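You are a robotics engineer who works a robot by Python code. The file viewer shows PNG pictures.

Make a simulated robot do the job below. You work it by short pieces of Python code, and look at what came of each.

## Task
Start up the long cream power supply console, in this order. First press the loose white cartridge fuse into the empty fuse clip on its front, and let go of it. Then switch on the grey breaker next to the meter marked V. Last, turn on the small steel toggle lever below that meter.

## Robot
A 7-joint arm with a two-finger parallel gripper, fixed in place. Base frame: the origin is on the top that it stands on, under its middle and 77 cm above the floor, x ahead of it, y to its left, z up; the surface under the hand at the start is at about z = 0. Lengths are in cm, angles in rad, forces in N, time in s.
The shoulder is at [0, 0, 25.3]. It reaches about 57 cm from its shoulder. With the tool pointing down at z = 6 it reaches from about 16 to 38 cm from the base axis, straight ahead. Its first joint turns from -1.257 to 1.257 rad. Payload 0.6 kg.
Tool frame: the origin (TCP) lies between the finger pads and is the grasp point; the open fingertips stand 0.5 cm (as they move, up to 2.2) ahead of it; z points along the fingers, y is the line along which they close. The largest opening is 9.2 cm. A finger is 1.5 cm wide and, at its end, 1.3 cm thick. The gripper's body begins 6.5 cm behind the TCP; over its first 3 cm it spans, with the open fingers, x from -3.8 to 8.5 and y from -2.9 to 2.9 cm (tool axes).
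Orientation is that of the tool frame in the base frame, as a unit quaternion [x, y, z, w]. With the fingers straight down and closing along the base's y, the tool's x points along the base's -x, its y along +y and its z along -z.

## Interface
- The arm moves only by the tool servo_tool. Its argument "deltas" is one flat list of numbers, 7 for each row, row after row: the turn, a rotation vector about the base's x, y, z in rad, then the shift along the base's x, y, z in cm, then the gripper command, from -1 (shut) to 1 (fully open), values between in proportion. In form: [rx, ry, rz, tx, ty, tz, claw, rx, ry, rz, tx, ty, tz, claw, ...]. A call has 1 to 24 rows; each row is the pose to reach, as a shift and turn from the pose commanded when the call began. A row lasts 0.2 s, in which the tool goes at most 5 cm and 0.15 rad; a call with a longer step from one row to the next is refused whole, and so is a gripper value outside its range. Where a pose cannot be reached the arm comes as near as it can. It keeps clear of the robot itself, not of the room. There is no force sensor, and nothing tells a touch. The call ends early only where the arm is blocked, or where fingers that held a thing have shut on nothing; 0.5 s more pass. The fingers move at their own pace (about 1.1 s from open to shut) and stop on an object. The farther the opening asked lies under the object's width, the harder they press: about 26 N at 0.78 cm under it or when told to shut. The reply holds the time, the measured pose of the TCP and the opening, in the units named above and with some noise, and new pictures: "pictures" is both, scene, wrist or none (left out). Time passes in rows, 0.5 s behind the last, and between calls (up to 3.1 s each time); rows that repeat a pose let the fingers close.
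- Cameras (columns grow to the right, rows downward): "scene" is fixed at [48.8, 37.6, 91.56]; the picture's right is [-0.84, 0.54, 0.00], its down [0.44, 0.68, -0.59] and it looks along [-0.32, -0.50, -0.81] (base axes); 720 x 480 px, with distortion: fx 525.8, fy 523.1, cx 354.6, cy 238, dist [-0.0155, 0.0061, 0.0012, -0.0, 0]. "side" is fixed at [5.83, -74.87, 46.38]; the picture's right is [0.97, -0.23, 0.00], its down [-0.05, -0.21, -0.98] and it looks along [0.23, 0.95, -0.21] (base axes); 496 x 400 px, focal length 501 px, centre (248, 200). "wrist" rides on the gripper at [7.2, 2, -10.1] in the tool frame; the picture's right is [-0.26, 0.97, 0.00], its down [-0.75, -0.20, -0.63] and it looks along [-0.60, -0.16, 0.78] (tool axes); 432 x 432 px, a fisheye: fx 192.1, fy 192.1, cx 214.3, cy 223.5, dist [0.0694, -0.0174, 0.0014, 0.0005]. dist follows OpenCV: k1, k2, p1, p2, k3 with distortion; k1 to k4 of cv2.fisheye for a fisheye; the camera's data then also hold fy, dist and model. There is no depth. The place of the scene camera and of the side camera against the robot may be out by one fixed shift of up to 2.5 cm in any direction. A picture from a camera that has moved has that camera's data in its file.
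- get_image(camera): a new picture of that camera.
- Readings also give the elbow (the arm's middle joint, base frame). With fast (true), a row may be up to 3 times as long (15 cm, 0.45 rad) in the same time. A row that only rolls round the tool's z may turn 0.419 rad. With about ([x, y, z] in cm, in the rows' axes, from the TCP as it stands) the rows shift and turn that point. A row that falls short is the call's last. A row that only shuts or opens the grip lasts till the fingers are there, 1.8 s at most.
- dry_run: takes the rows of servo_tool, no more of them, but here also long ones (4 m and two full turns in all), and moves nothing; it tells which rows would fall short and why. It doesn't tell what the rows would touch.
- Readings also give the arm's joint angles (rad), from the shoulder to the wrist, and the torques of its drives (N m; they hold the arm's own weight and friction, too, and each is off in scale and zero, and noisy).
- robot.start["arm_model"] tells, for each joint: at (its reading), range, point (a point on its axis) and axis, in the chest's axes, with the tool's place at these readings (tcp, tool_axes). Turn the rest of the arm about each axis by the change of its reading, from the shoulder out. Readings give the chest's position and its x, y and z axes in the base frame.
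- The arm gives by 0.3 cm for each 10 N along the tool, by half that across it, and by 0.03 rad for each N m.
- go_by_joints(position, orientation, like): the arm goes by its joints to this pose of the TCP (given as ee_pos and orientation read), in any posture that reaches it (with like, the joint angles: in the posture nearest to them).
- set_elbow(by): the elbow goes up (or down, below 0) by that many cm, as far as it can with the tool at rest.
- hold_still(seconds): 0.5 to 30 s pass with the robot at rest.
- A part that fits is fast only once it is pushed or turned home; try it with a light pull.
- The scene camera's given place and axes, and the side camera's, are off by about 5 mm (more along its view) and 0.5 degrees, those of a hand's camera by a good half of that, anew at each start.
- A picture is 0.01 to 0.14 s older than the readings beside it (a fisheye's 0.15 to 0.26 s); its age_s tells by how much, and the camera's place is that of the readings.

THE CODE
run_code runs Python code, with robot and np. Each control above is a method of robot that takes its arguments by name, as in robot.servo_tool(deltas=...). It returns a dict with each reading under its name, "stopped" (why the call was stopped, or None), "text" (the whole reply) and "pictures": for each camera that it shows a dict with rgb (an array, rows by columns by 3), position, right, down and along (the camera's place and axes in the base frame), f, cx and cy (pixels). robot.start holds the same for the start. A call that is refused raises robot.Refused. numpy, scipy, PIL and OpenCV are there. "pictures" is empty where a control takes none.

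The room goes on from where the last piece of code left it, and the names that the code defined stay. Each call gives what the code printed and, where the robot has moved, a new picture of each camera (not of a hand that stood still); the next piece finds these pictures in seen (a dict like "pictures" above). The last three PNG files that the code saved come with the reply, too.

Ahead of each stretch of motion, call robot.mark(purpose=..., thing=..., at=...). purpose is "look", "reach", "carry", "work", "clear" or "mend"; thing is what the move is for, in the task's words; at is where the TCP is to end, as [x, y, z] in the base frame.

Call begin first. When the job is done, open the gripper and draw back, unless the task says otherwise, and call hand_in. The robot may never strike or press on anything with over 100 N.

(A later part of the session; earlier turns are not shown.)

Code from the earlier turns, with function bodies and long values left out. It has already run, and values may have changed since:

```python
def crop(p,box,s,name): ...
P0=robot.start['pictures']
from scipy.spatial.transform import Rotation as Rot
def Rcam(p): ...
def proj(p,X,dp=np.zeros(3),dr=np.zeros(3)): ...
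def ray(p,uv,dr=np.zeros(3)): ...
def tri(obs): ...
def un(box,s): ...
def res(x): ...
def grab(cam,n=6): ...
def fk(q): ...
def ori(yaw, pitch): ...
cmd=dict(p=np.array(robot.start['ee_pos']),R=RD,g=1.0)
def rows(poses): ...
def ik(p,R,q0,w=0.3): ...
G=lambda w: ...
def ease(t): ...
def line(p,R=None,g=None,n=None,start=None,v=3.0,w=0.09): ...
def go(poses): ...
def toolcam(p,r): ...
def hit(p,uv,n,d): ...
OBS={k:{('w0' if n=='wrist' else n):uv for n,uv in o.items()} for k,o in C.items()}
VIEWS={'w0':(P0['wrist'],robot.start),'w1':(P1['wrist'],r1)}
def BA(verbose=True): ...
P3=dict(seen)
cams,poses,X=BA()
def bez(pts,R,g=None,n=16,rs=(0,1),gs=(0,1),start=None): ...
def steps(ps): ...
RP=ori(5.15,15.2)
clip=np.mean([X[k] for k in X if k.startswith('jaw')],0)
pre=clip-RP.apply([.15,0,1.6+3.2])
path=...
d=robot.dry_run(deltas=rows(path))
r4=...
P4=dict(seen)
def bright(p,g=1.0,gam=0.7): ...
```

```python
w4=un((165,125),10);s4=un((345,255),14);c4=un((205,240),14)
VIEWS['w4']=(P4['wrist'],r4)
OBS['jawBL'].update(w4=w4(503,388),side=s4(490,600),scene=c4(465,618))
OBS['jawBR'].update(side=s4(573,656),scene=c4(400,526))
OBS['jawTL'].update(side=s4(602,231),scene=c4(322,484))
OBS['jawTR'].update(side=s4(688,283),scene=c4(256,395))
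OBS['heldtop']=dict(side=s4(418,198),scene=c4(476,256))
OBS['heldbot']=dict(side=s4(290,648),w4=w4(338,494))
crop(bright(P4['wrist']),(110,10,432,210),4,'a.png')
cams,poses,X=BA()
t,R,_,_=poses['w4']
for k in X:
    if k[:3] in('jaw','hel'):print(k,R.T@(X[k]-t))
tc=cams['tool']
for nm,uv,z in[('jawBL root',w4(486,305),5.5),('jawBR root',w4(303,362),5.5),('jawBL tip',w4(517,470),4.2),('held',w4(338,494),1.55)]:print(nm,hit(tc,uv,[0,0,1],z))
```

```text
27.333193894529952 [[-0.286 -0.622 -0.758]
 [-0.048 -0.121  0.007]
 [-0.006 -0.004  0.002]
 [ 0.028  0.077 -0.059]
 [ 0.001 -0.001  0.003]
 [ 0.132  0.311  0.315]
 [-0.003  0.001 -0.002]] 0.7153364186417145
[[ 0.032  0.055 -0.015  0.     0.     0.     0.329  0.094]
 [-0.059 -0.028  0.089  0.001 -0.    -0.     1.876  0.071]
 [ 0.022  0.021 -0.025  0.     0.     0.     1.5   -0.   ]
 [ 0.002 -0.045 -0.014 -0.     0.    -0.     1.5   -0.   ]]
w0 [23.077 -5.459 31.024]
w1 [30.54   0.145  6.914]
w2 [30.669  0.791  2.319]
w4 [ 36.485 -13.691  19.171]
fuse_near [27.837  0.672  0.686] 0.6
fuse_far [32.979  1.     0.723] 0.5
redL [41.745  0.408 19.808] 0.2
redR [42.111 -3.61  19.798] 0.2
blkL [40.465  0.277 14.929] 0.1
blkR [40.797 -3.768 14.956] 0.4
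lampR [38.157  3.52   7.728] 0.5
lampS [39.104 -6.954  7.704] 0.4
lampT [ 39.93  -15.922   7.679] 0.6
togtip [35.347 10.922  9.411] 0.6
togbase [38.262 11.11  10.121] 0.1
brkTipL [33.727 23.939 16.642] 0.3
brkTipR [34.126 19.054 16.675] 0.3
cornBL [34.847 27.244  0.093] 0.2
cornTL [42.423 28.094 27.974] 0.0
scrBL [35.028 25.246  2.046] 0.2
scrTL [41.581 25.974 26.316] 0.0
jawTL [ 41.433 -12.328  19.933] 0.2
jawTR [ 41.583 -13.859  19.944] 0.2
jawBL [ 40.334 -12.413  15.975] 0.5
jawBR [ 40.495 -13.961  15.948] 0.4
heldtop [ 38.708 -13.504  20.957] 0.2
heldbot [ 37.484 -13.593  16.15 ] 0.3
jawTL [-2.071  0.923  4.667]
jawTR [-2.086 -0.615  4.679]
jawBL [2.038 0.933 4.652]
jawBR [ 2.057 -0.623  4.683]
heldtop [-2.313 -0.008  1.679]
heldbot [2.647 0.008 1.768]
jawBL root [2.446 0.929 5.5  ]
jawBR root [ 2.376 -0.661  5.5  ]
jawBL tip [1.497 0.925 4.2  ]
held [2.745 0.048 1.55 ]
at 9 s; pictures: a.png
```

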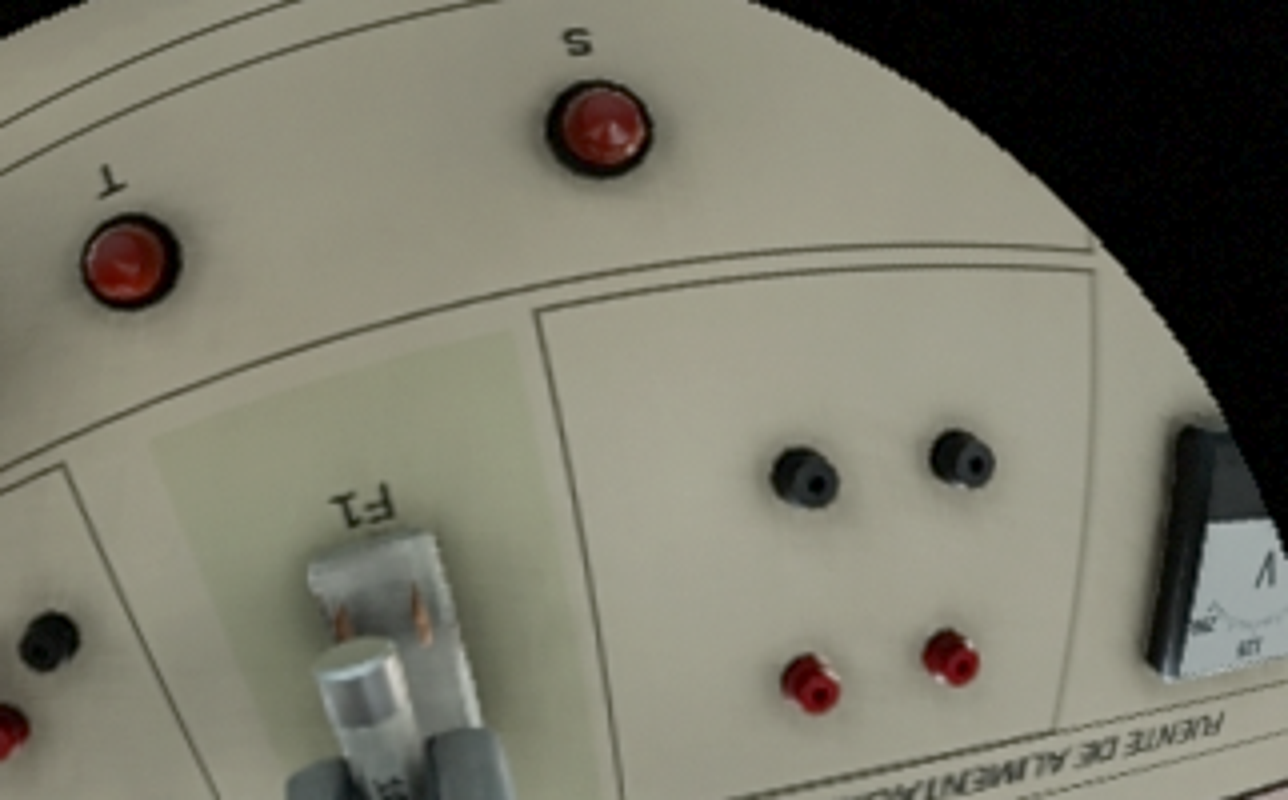

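```python
base4=cmd['p'].copy()
at=lambda z,x=-.19,y=.13: base4+RP.apply([x,y,z])
robot.mark(purpose='carry',thing='white cartridge fuse',at=list(map(float,at(1.6))))
r5=go(line(at(1.6),n=4))
P5={c:robot.get_image(camera=c)['pictures'][c] for c in('wrist','side','scene')}
def show(P):
    crop(bright(P['wrist'],1.3),(165,125,255,245),10,'a.png')
    crop(bright(P['side']),(345,255,420,325),14,'b.png')
    crop(bright(P['scene']),(205,240,275,305),14,'c.png')
show(P5)
print(RP.inv().apply(np.array(r5['ee_pos'])-r4['ee_pos']),RP.inv().apply(P5['wrist']['position']-P4['wrist']['position']))
```

```text
t: 10.5
ee_pos: [38.0, -13.35, 18.96]
orientation: [-0.035, 0.795, 0.028, 0.605]
opening: 1.37
joint angles: [0.771, 0.752, -0.021, 1.878, -0.956, -0.426, -0.819]
joint torques: [-0.27, -4.4, 0.84, -1.9, -0.74, -0.57, 0.06]
elbow: [10.54, -10.21, 37.56]
joints allow a turn about the tool's z of: [4.014, -2.269]
chest position: [0.12, -0.02, 25.23]
chest axes: [[1.0, 0.0, 0.0], [0.0, 1.0, 0.0], [0.0, 0.0, 1.0]]
stopped None err [ 0.024 -0.036 -0.145] [ 0.002  0.005 -0.   ]
[-0.274  0.064  1.503] [-0.13   0.214  1.545]
at 10 s; pictures: scene, wrist, side, a.png, b.png, c.png
```

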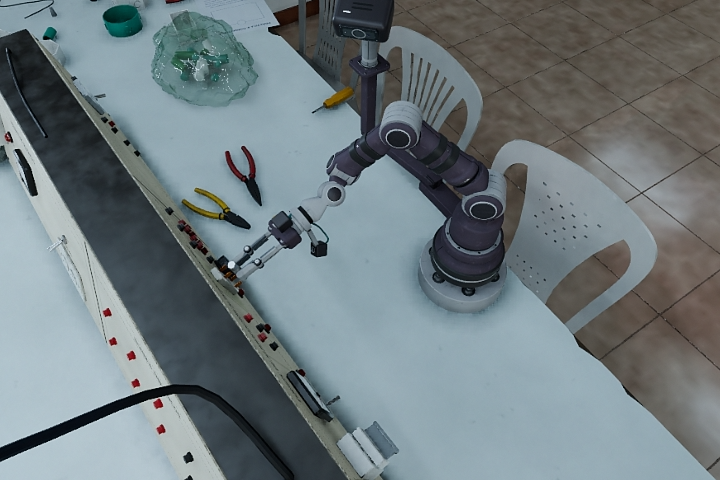

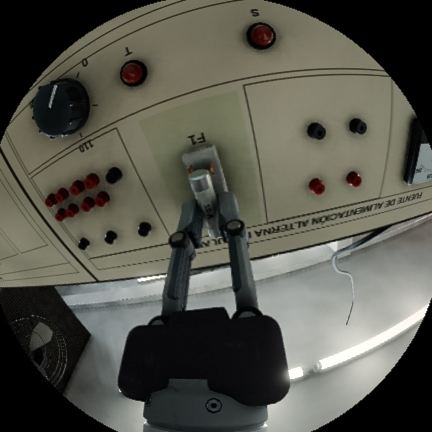

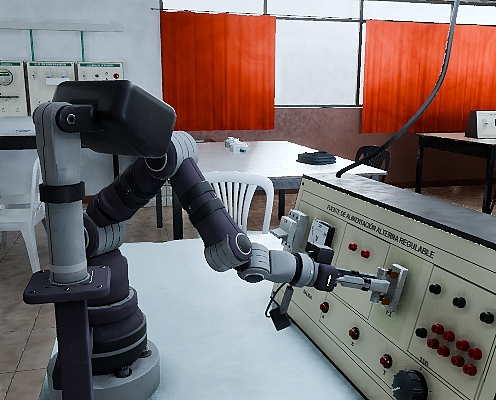

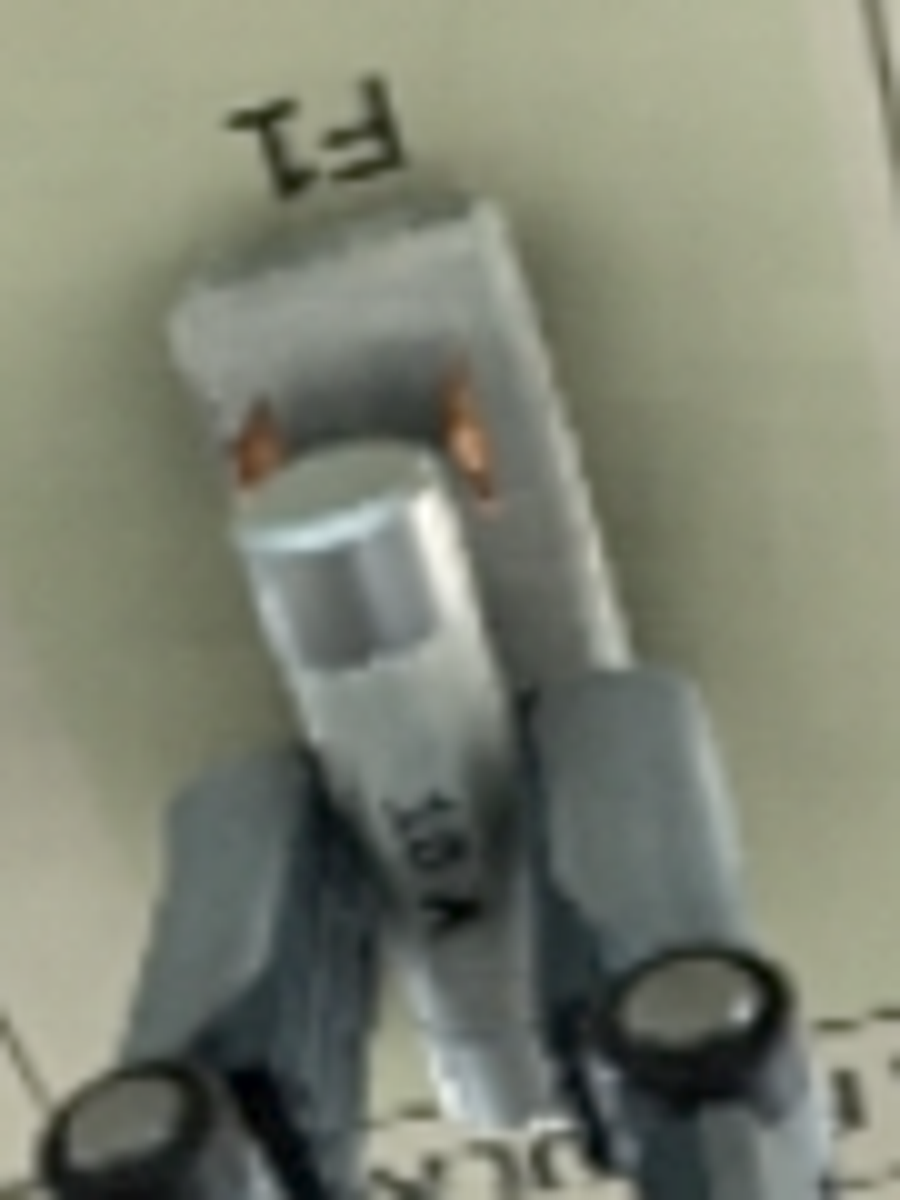

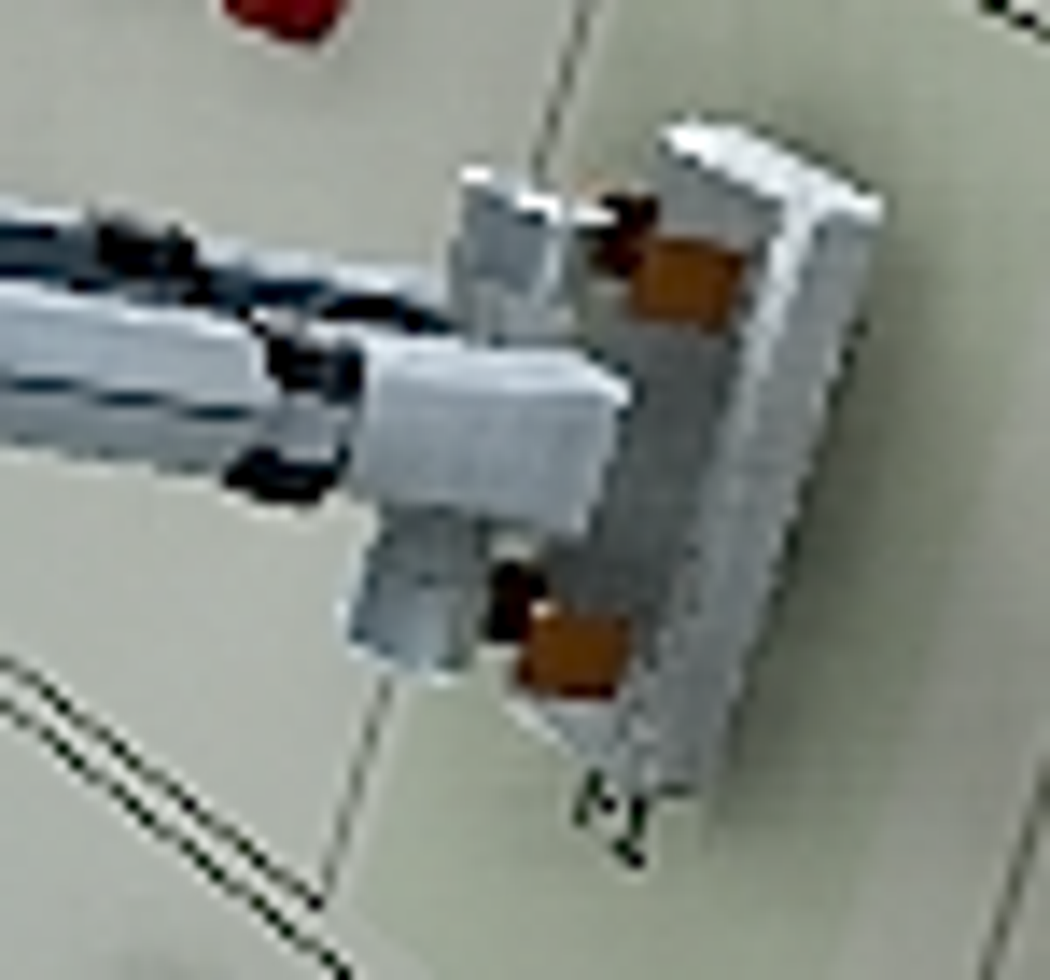

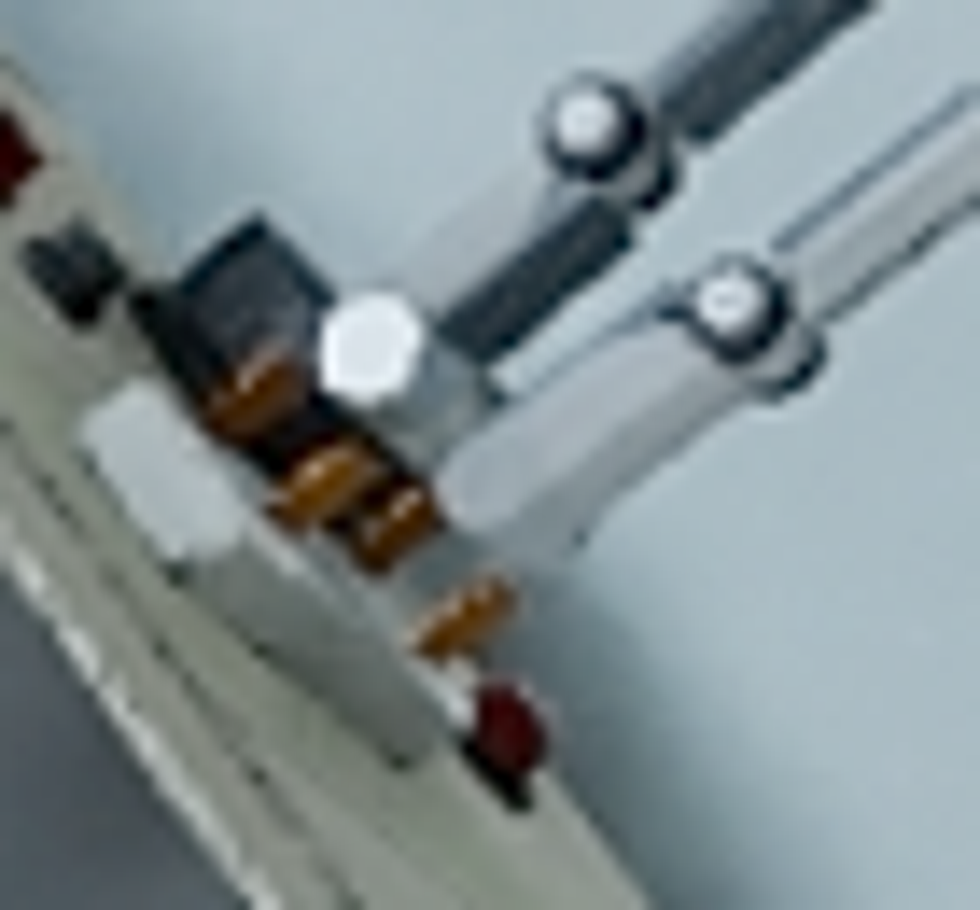

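```python
h=[hit(tc,w4(457,355),[0,0,1],3.95),hit(tc,w4(263,403),[0,0,1],3.95)];print(h)
print(R.T@(tri([(cams['side'],s4(537,198)),(cams['scene'],c4(371,346))])[0]-t))
dy=float(np.clip(np.mean(h,0)[1],-.1,.1));yy=.13+dy*.7;xx=-.15;print(dy)
robot.mark(purpose='work',thing='press the fuse into the fuse clip',at=list(map(float,at(3.5,xx,yy))))
r6=go(line(at(3.5,xx,yy),n=7))
P6={c:robot.get_image(camera=c)['pictures'][c] for c in('wrist','side','scene')}
show(P6)
def rel(r,P): print('rel',RP.inv().apply(np.array(r['ee_pos'])-r4['ee_pos']),RP.inv().apply(P['wrist']['position']-P4['wrist']['position']),RP.inv().apply(fk(r['joint angles'])[0]-fk(r4['joint angles'])[0]))
rel(r5,P5);rel(r6,P6)
```

```text
[array([2.62 , 0.759, 3.95 ]), array([ 2.649, -0.751,  3.95 ])]
[-2.493  0.171  3.226]
0.004167691154553066
t: 12.1
ee_pos: [39.21, -13.18, 18.62]
orientation: [-0.036, 0.795, 0.029, 0.605]
opening: 1.37
joint angles: [0.74, 0.794, -0.003, 1.803, -0.906, -0.431, -0.768]
joint torques: [-1.38, -3.15, 1.71, -3.8, 0.06, -1.01, 0.02]
elbow: [11.3, -9.93, 37.15]
joints allow a turn about the tool's z of: [4.014, -2.443]
chest position: [0.12, -0.02, 25.23]
chest axes: [[1.0, 0.0, 0.0001], [0.0, 1.0, 0.0], [-0.0001, 0.0, 1.0]]
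stopped None err [-0.581 -0.032  0.052] [0.002 0.005 0.003]
rel [-0.274  0.064  1.503] [-0.13   0.214  1.545] [-0.204  0.136  1.542]
rel [-0.265  0.124  2.77 ] [-0.107  0.119  2.874] [-0.207  0.183  2.934]
at 12 s; pictures: scene, wrist, side, a.png, b.png, c.png
```

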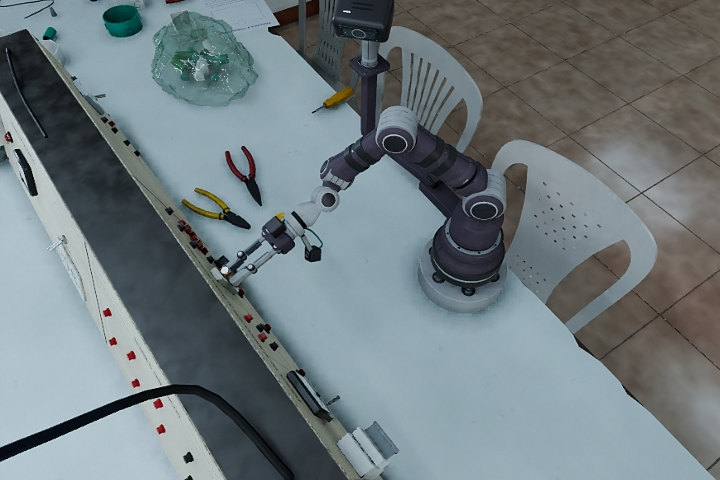

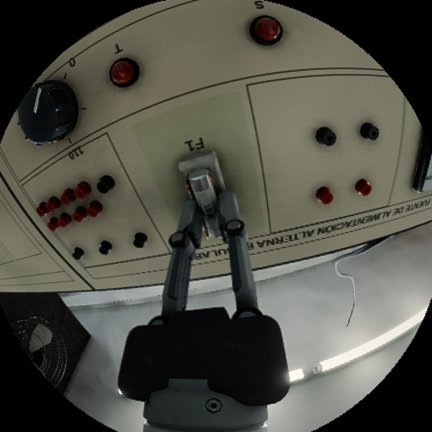

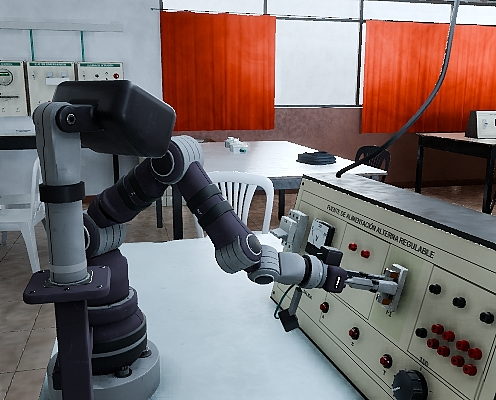

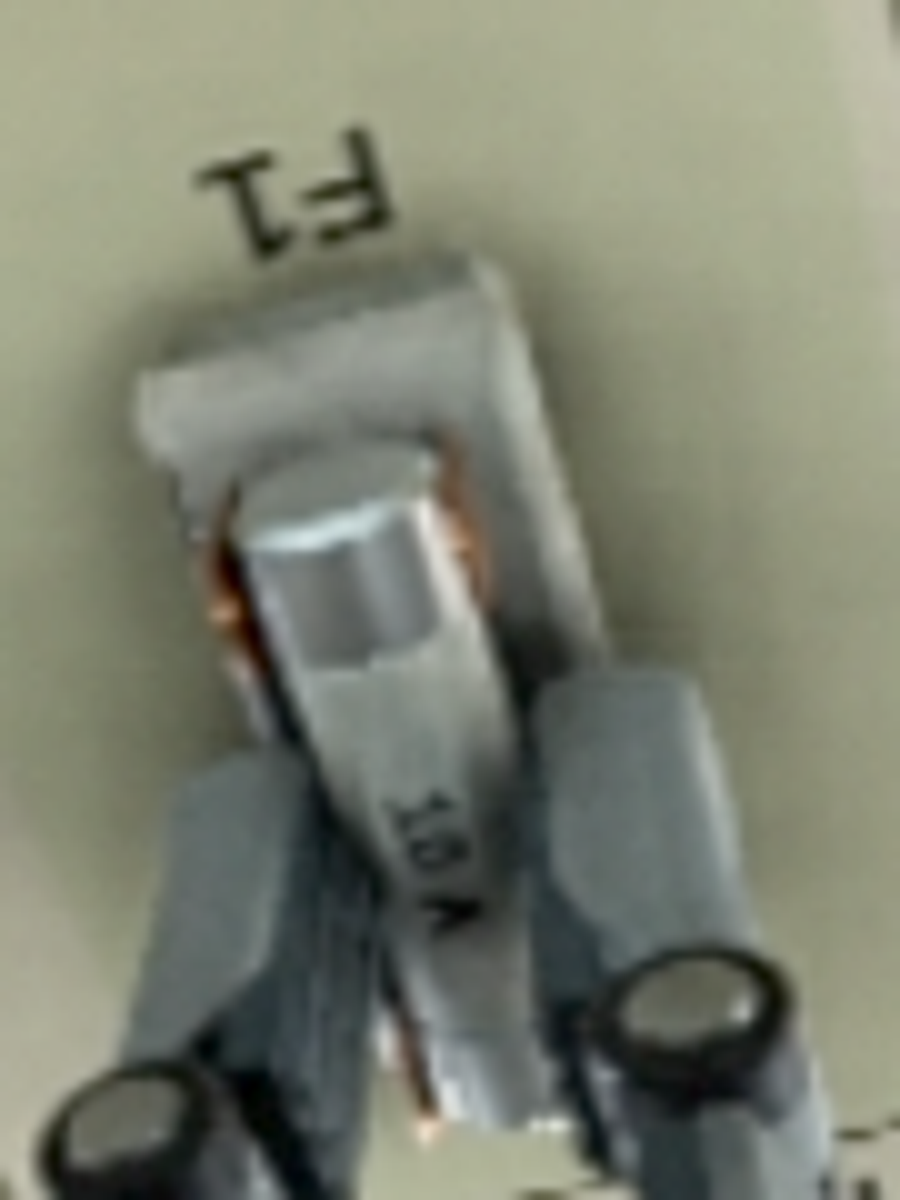

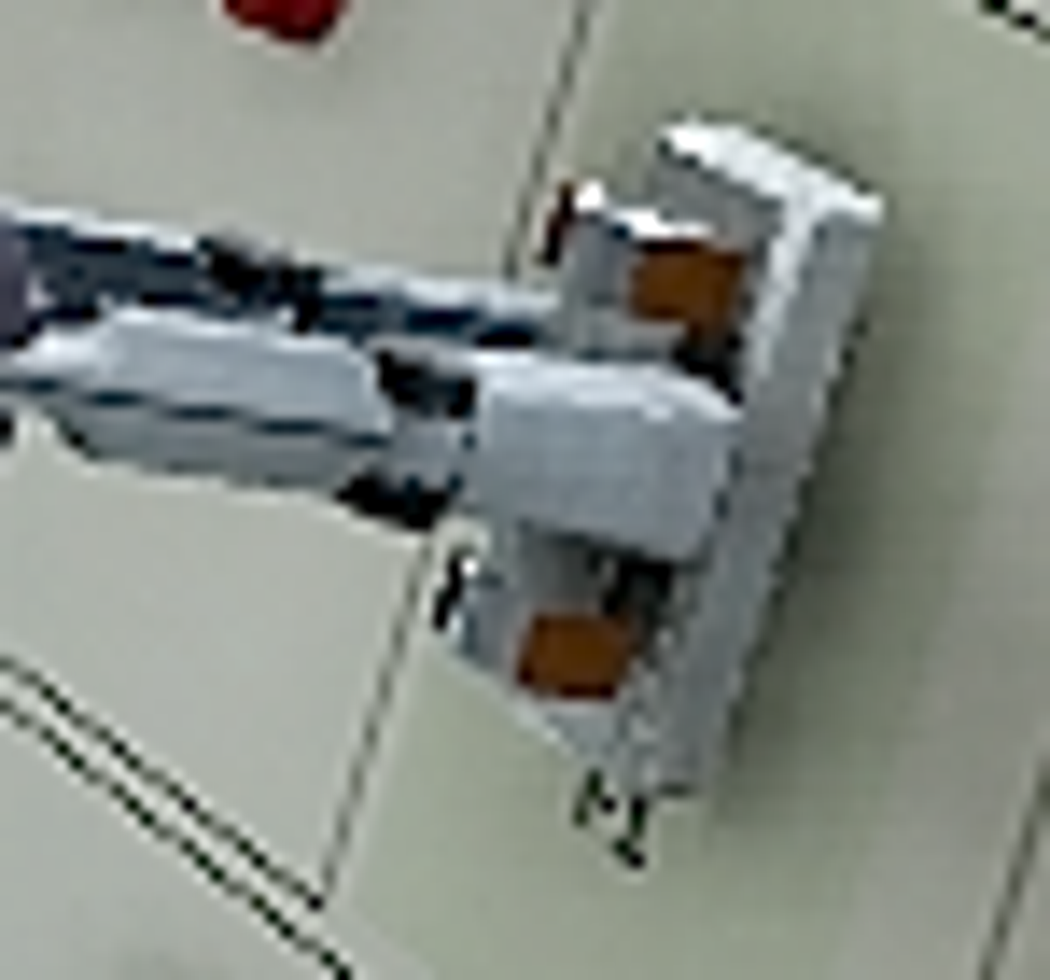

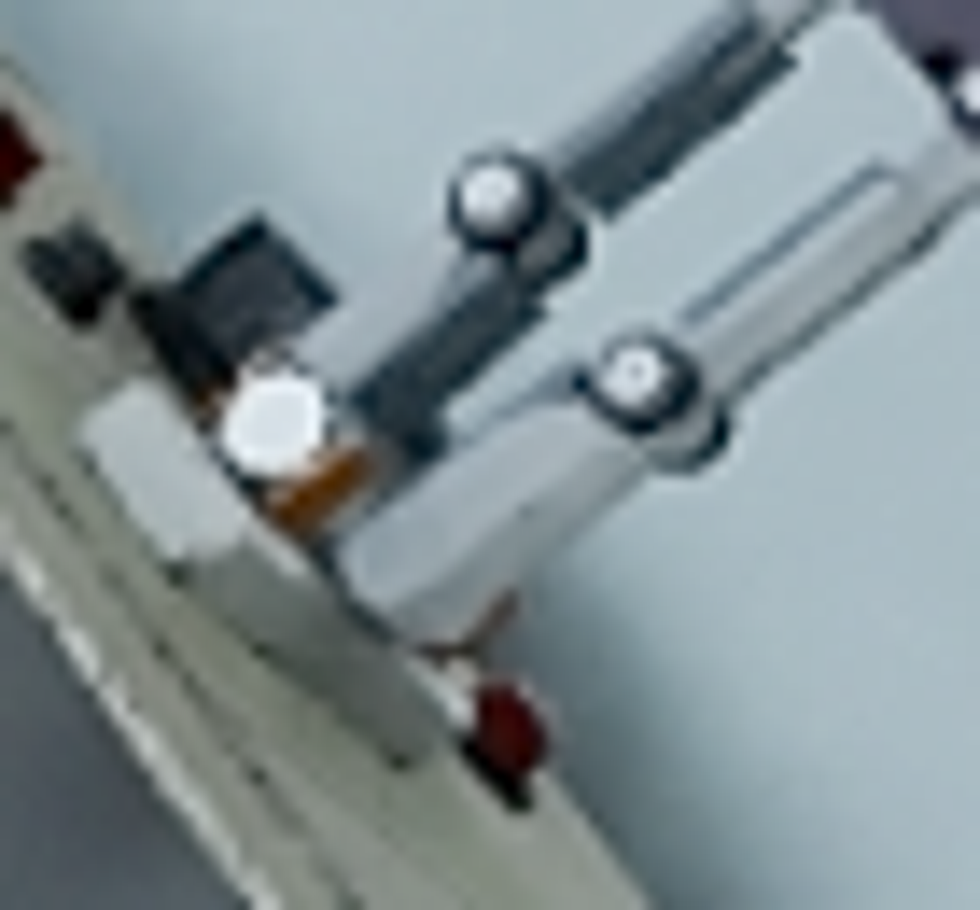

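```python
robot.mark(purpose='work',thing='check the fuse in the fuse clip with a light pull',at=list(map(float,at(2.72,xx,yy))))
r7=go(line(at(2.72,xx,yy),n=3))
P7={c:robot.get_image(camera=c)['pictures'][c] for c in('wrist','side','scene')}
show(P7);rel(r7,P7)
def force(r,ref,off=1.6):
    q=np.array(r['joint angles']);f=lambda q:fk(q)[0]+fk(q)[1]@[0,0,off]
    J=np.array([(f(q+1e-4*np.eye(7)[i])-f(q))/1e-4/100 for i in range(7)])
    w=1/np.array([.3,.4,.25,.25,.1,.1,.1])
    return np.linalg.lstsq(J*w[:,None],(np.array(r['joint torques'])-ref['joint torques'])*w,rcond=None)[0]
print(RP.inv().apply(force(r6,r5)),RP.inv().apply(force(r7,r5)),RP.inv().apply(force(r4,r5)))
```

```text
t: 13.0
ee_pos: [39.21, -13.17, 18.62]
orientation: [-0.035, 0.794, 0.028, 0.606]
opening: 1.37
joint angles: [0.74, 0.792, -0.003, 1.806, -0.904, -0.435, -0.77]
joint torques: [-0.51, -5.55, 1.54, -2.02, -1.66, -0.42, -0.04]
elbow: [11.3, -9.93, 37.15]
joints allow a turn about the tool's z of: [4.014, -2.443]
chest position: [0.12, -0.02, 25.23]
chest axes: [[1.0, 0.0, 0.0], [0.0, 1.0, 0.0], [0.0, 0.0, 1.0]]
stopped None err [ 0.169  0.045 -0.153] [ 0.002  0.002 -0.   ]
rel [-0.266  0.134  2.77 ] [-0.108  0.149  2.877] [-0.23   0.132  2.905]
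[ 0.643 -4.333 19.425] [-2.527  3.141 -6.012] [-0.163  0.908 -5.35 ]
at 13 s; pictures: scene, wrist, side, a.png, b.png, c.png
```

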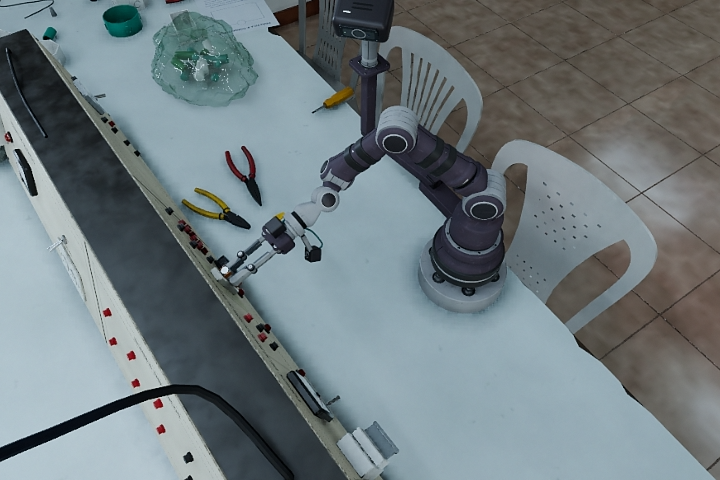

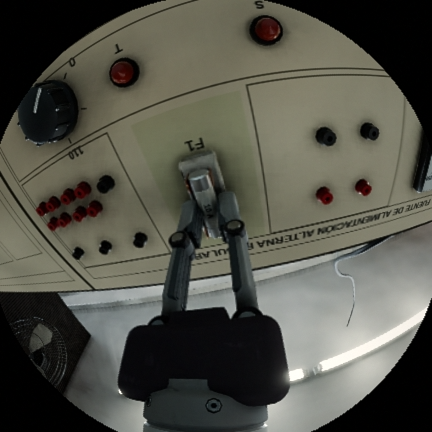

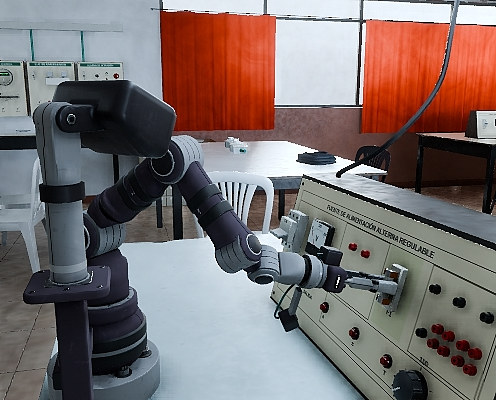

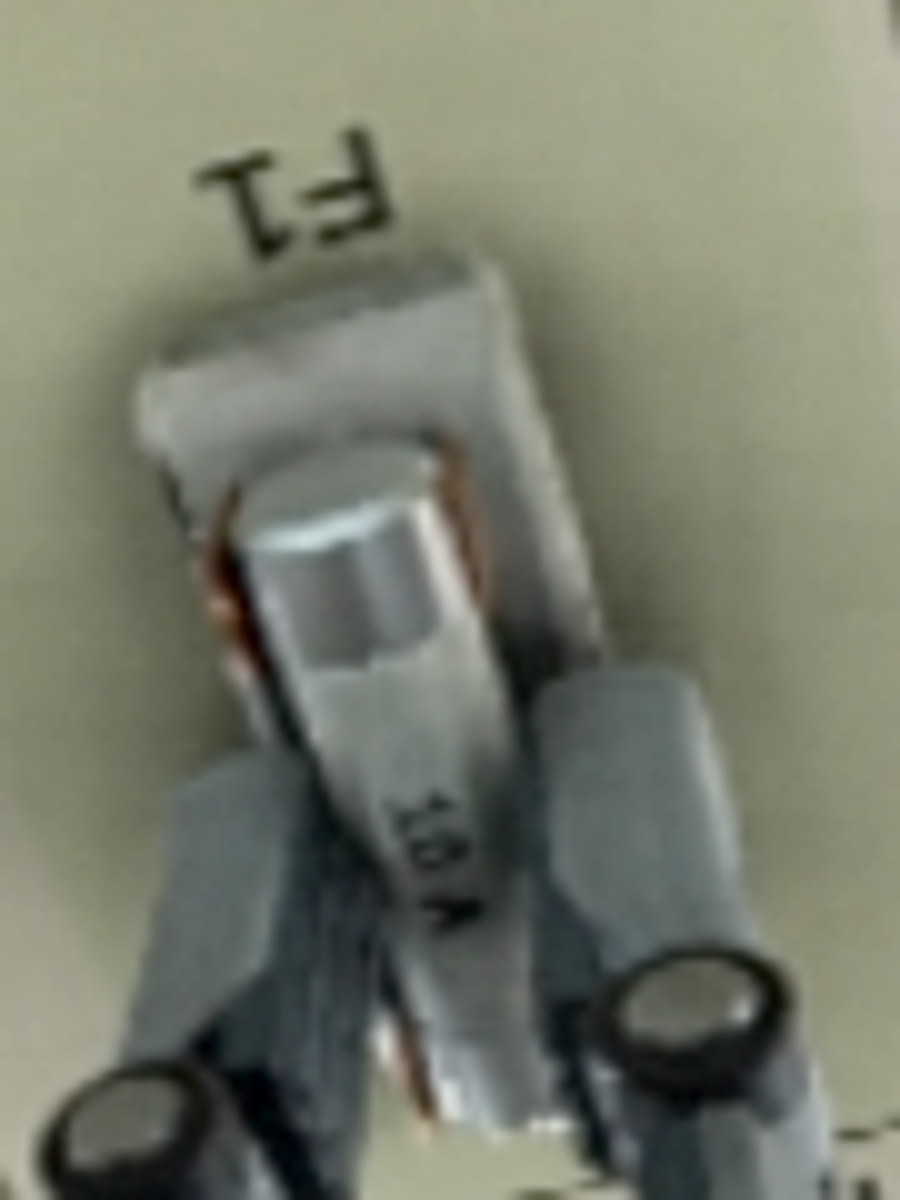

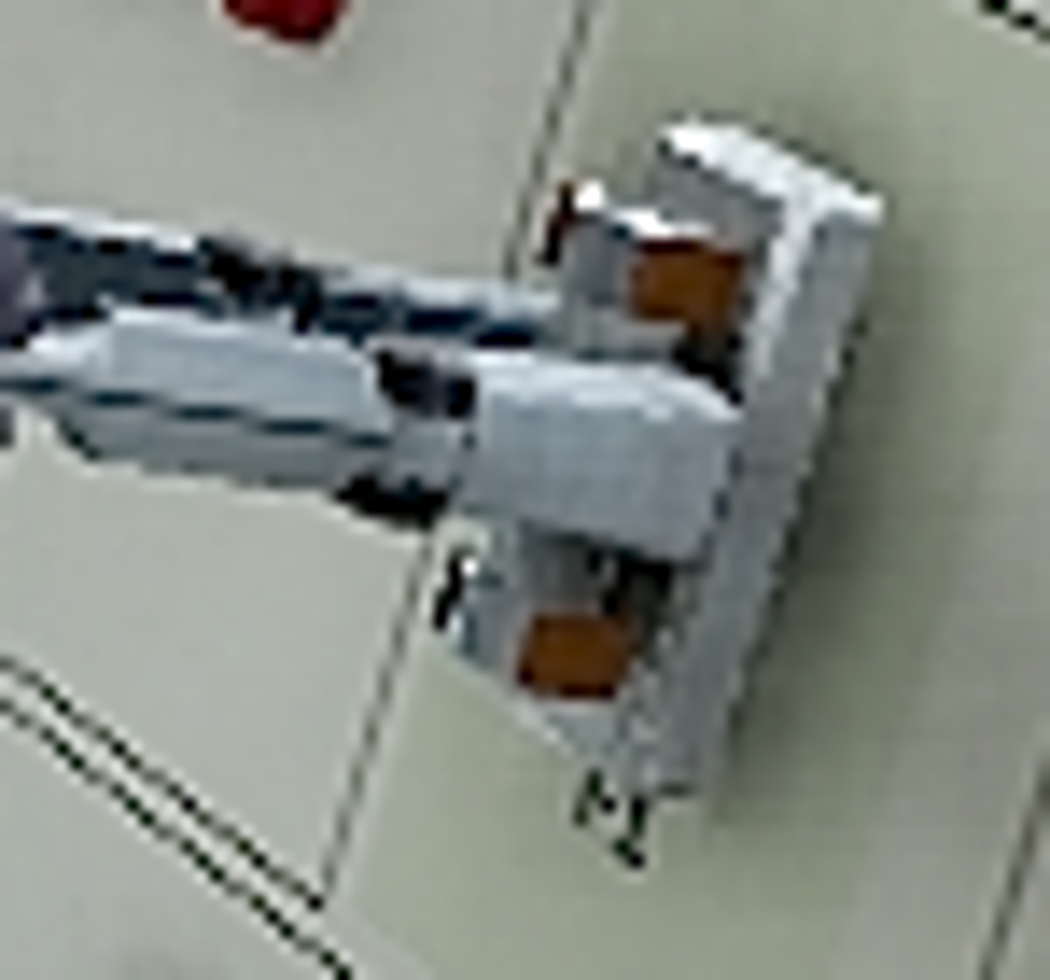

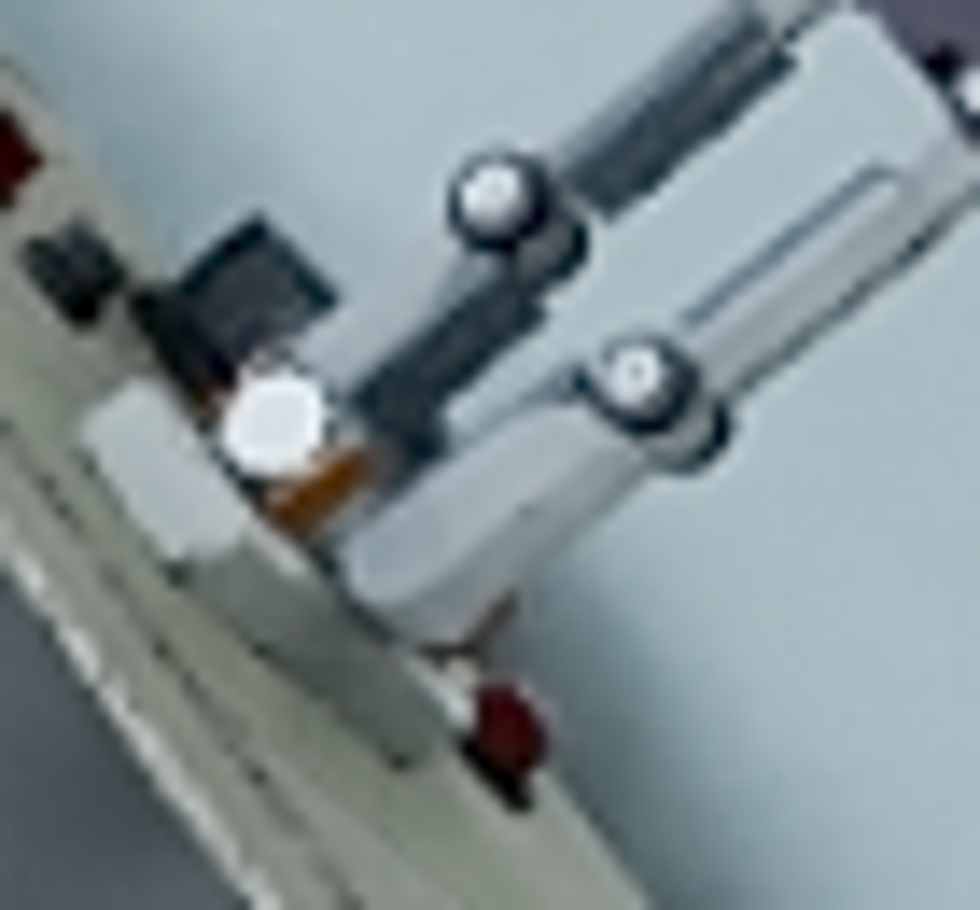

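```python
U=-RP.apply([1,0,0]);L=RP.apply([0,1,0]);N=-RP.apply([0,0,1])
O=X['cornBL']-L*(X['cornBL']@L)
pf=lambda p:np.array([(p-O)@L,(p-O)@U,(p-O)@N])
fp=lambda l,u,n:O+l*L+u*U+n*N
for k in X:print(k,pf(X[k]))
crop(bright(P0['side'],1,1),(264,203,316,260),20,'a.png')
crop(bright(P0['wrist'],1.2,.9),(350,175,410,240),16,'b.png')
crop(bright(P0['scene'],1.2,.9),(330,415,405,480),16,'c.png')
```

```text
fuse_near [-1.83  -1.884  9.194]
fuse_far [-1.964 -0.498  4.234]
redL [-3.341 20.195  0.863]
redR [-7.375 20.186  0.858]
blkL [-3.356 15.149  0.826]
blkR [-7.415 15.167  0.865]
lampR [0.08  7.674 0.876]
lampS [-10.436   7.651   0.866]
lampT [-19.442   7.631   0.843]
togtip [7.705 8.738 3.376]
togbase [ 7.631 10.189  0.744]
brkTipL [20.815 15.6    5.702]
brkTipR [15.914 15.621  5.75 ]
cornBL [24.006  0.    -0.   ]
cornTL [24.172 28.903 -0.046]
scrBL [22.     1.885  0.511]
scrTL [22.136 27.034  0.513]
jawTL [-15.998  19.934   2.299]
jawTR [-17.536  19.948   2.291]
jawBL [-15.983  15.825   2.326]
jawBR [-17.539  15.805   2.298]
heldtop [-16.924  20.183   5.289]
heldbot [-16.903  15.223   5.212]
at 13 s; pictures: a.png, b.png, c.png
```

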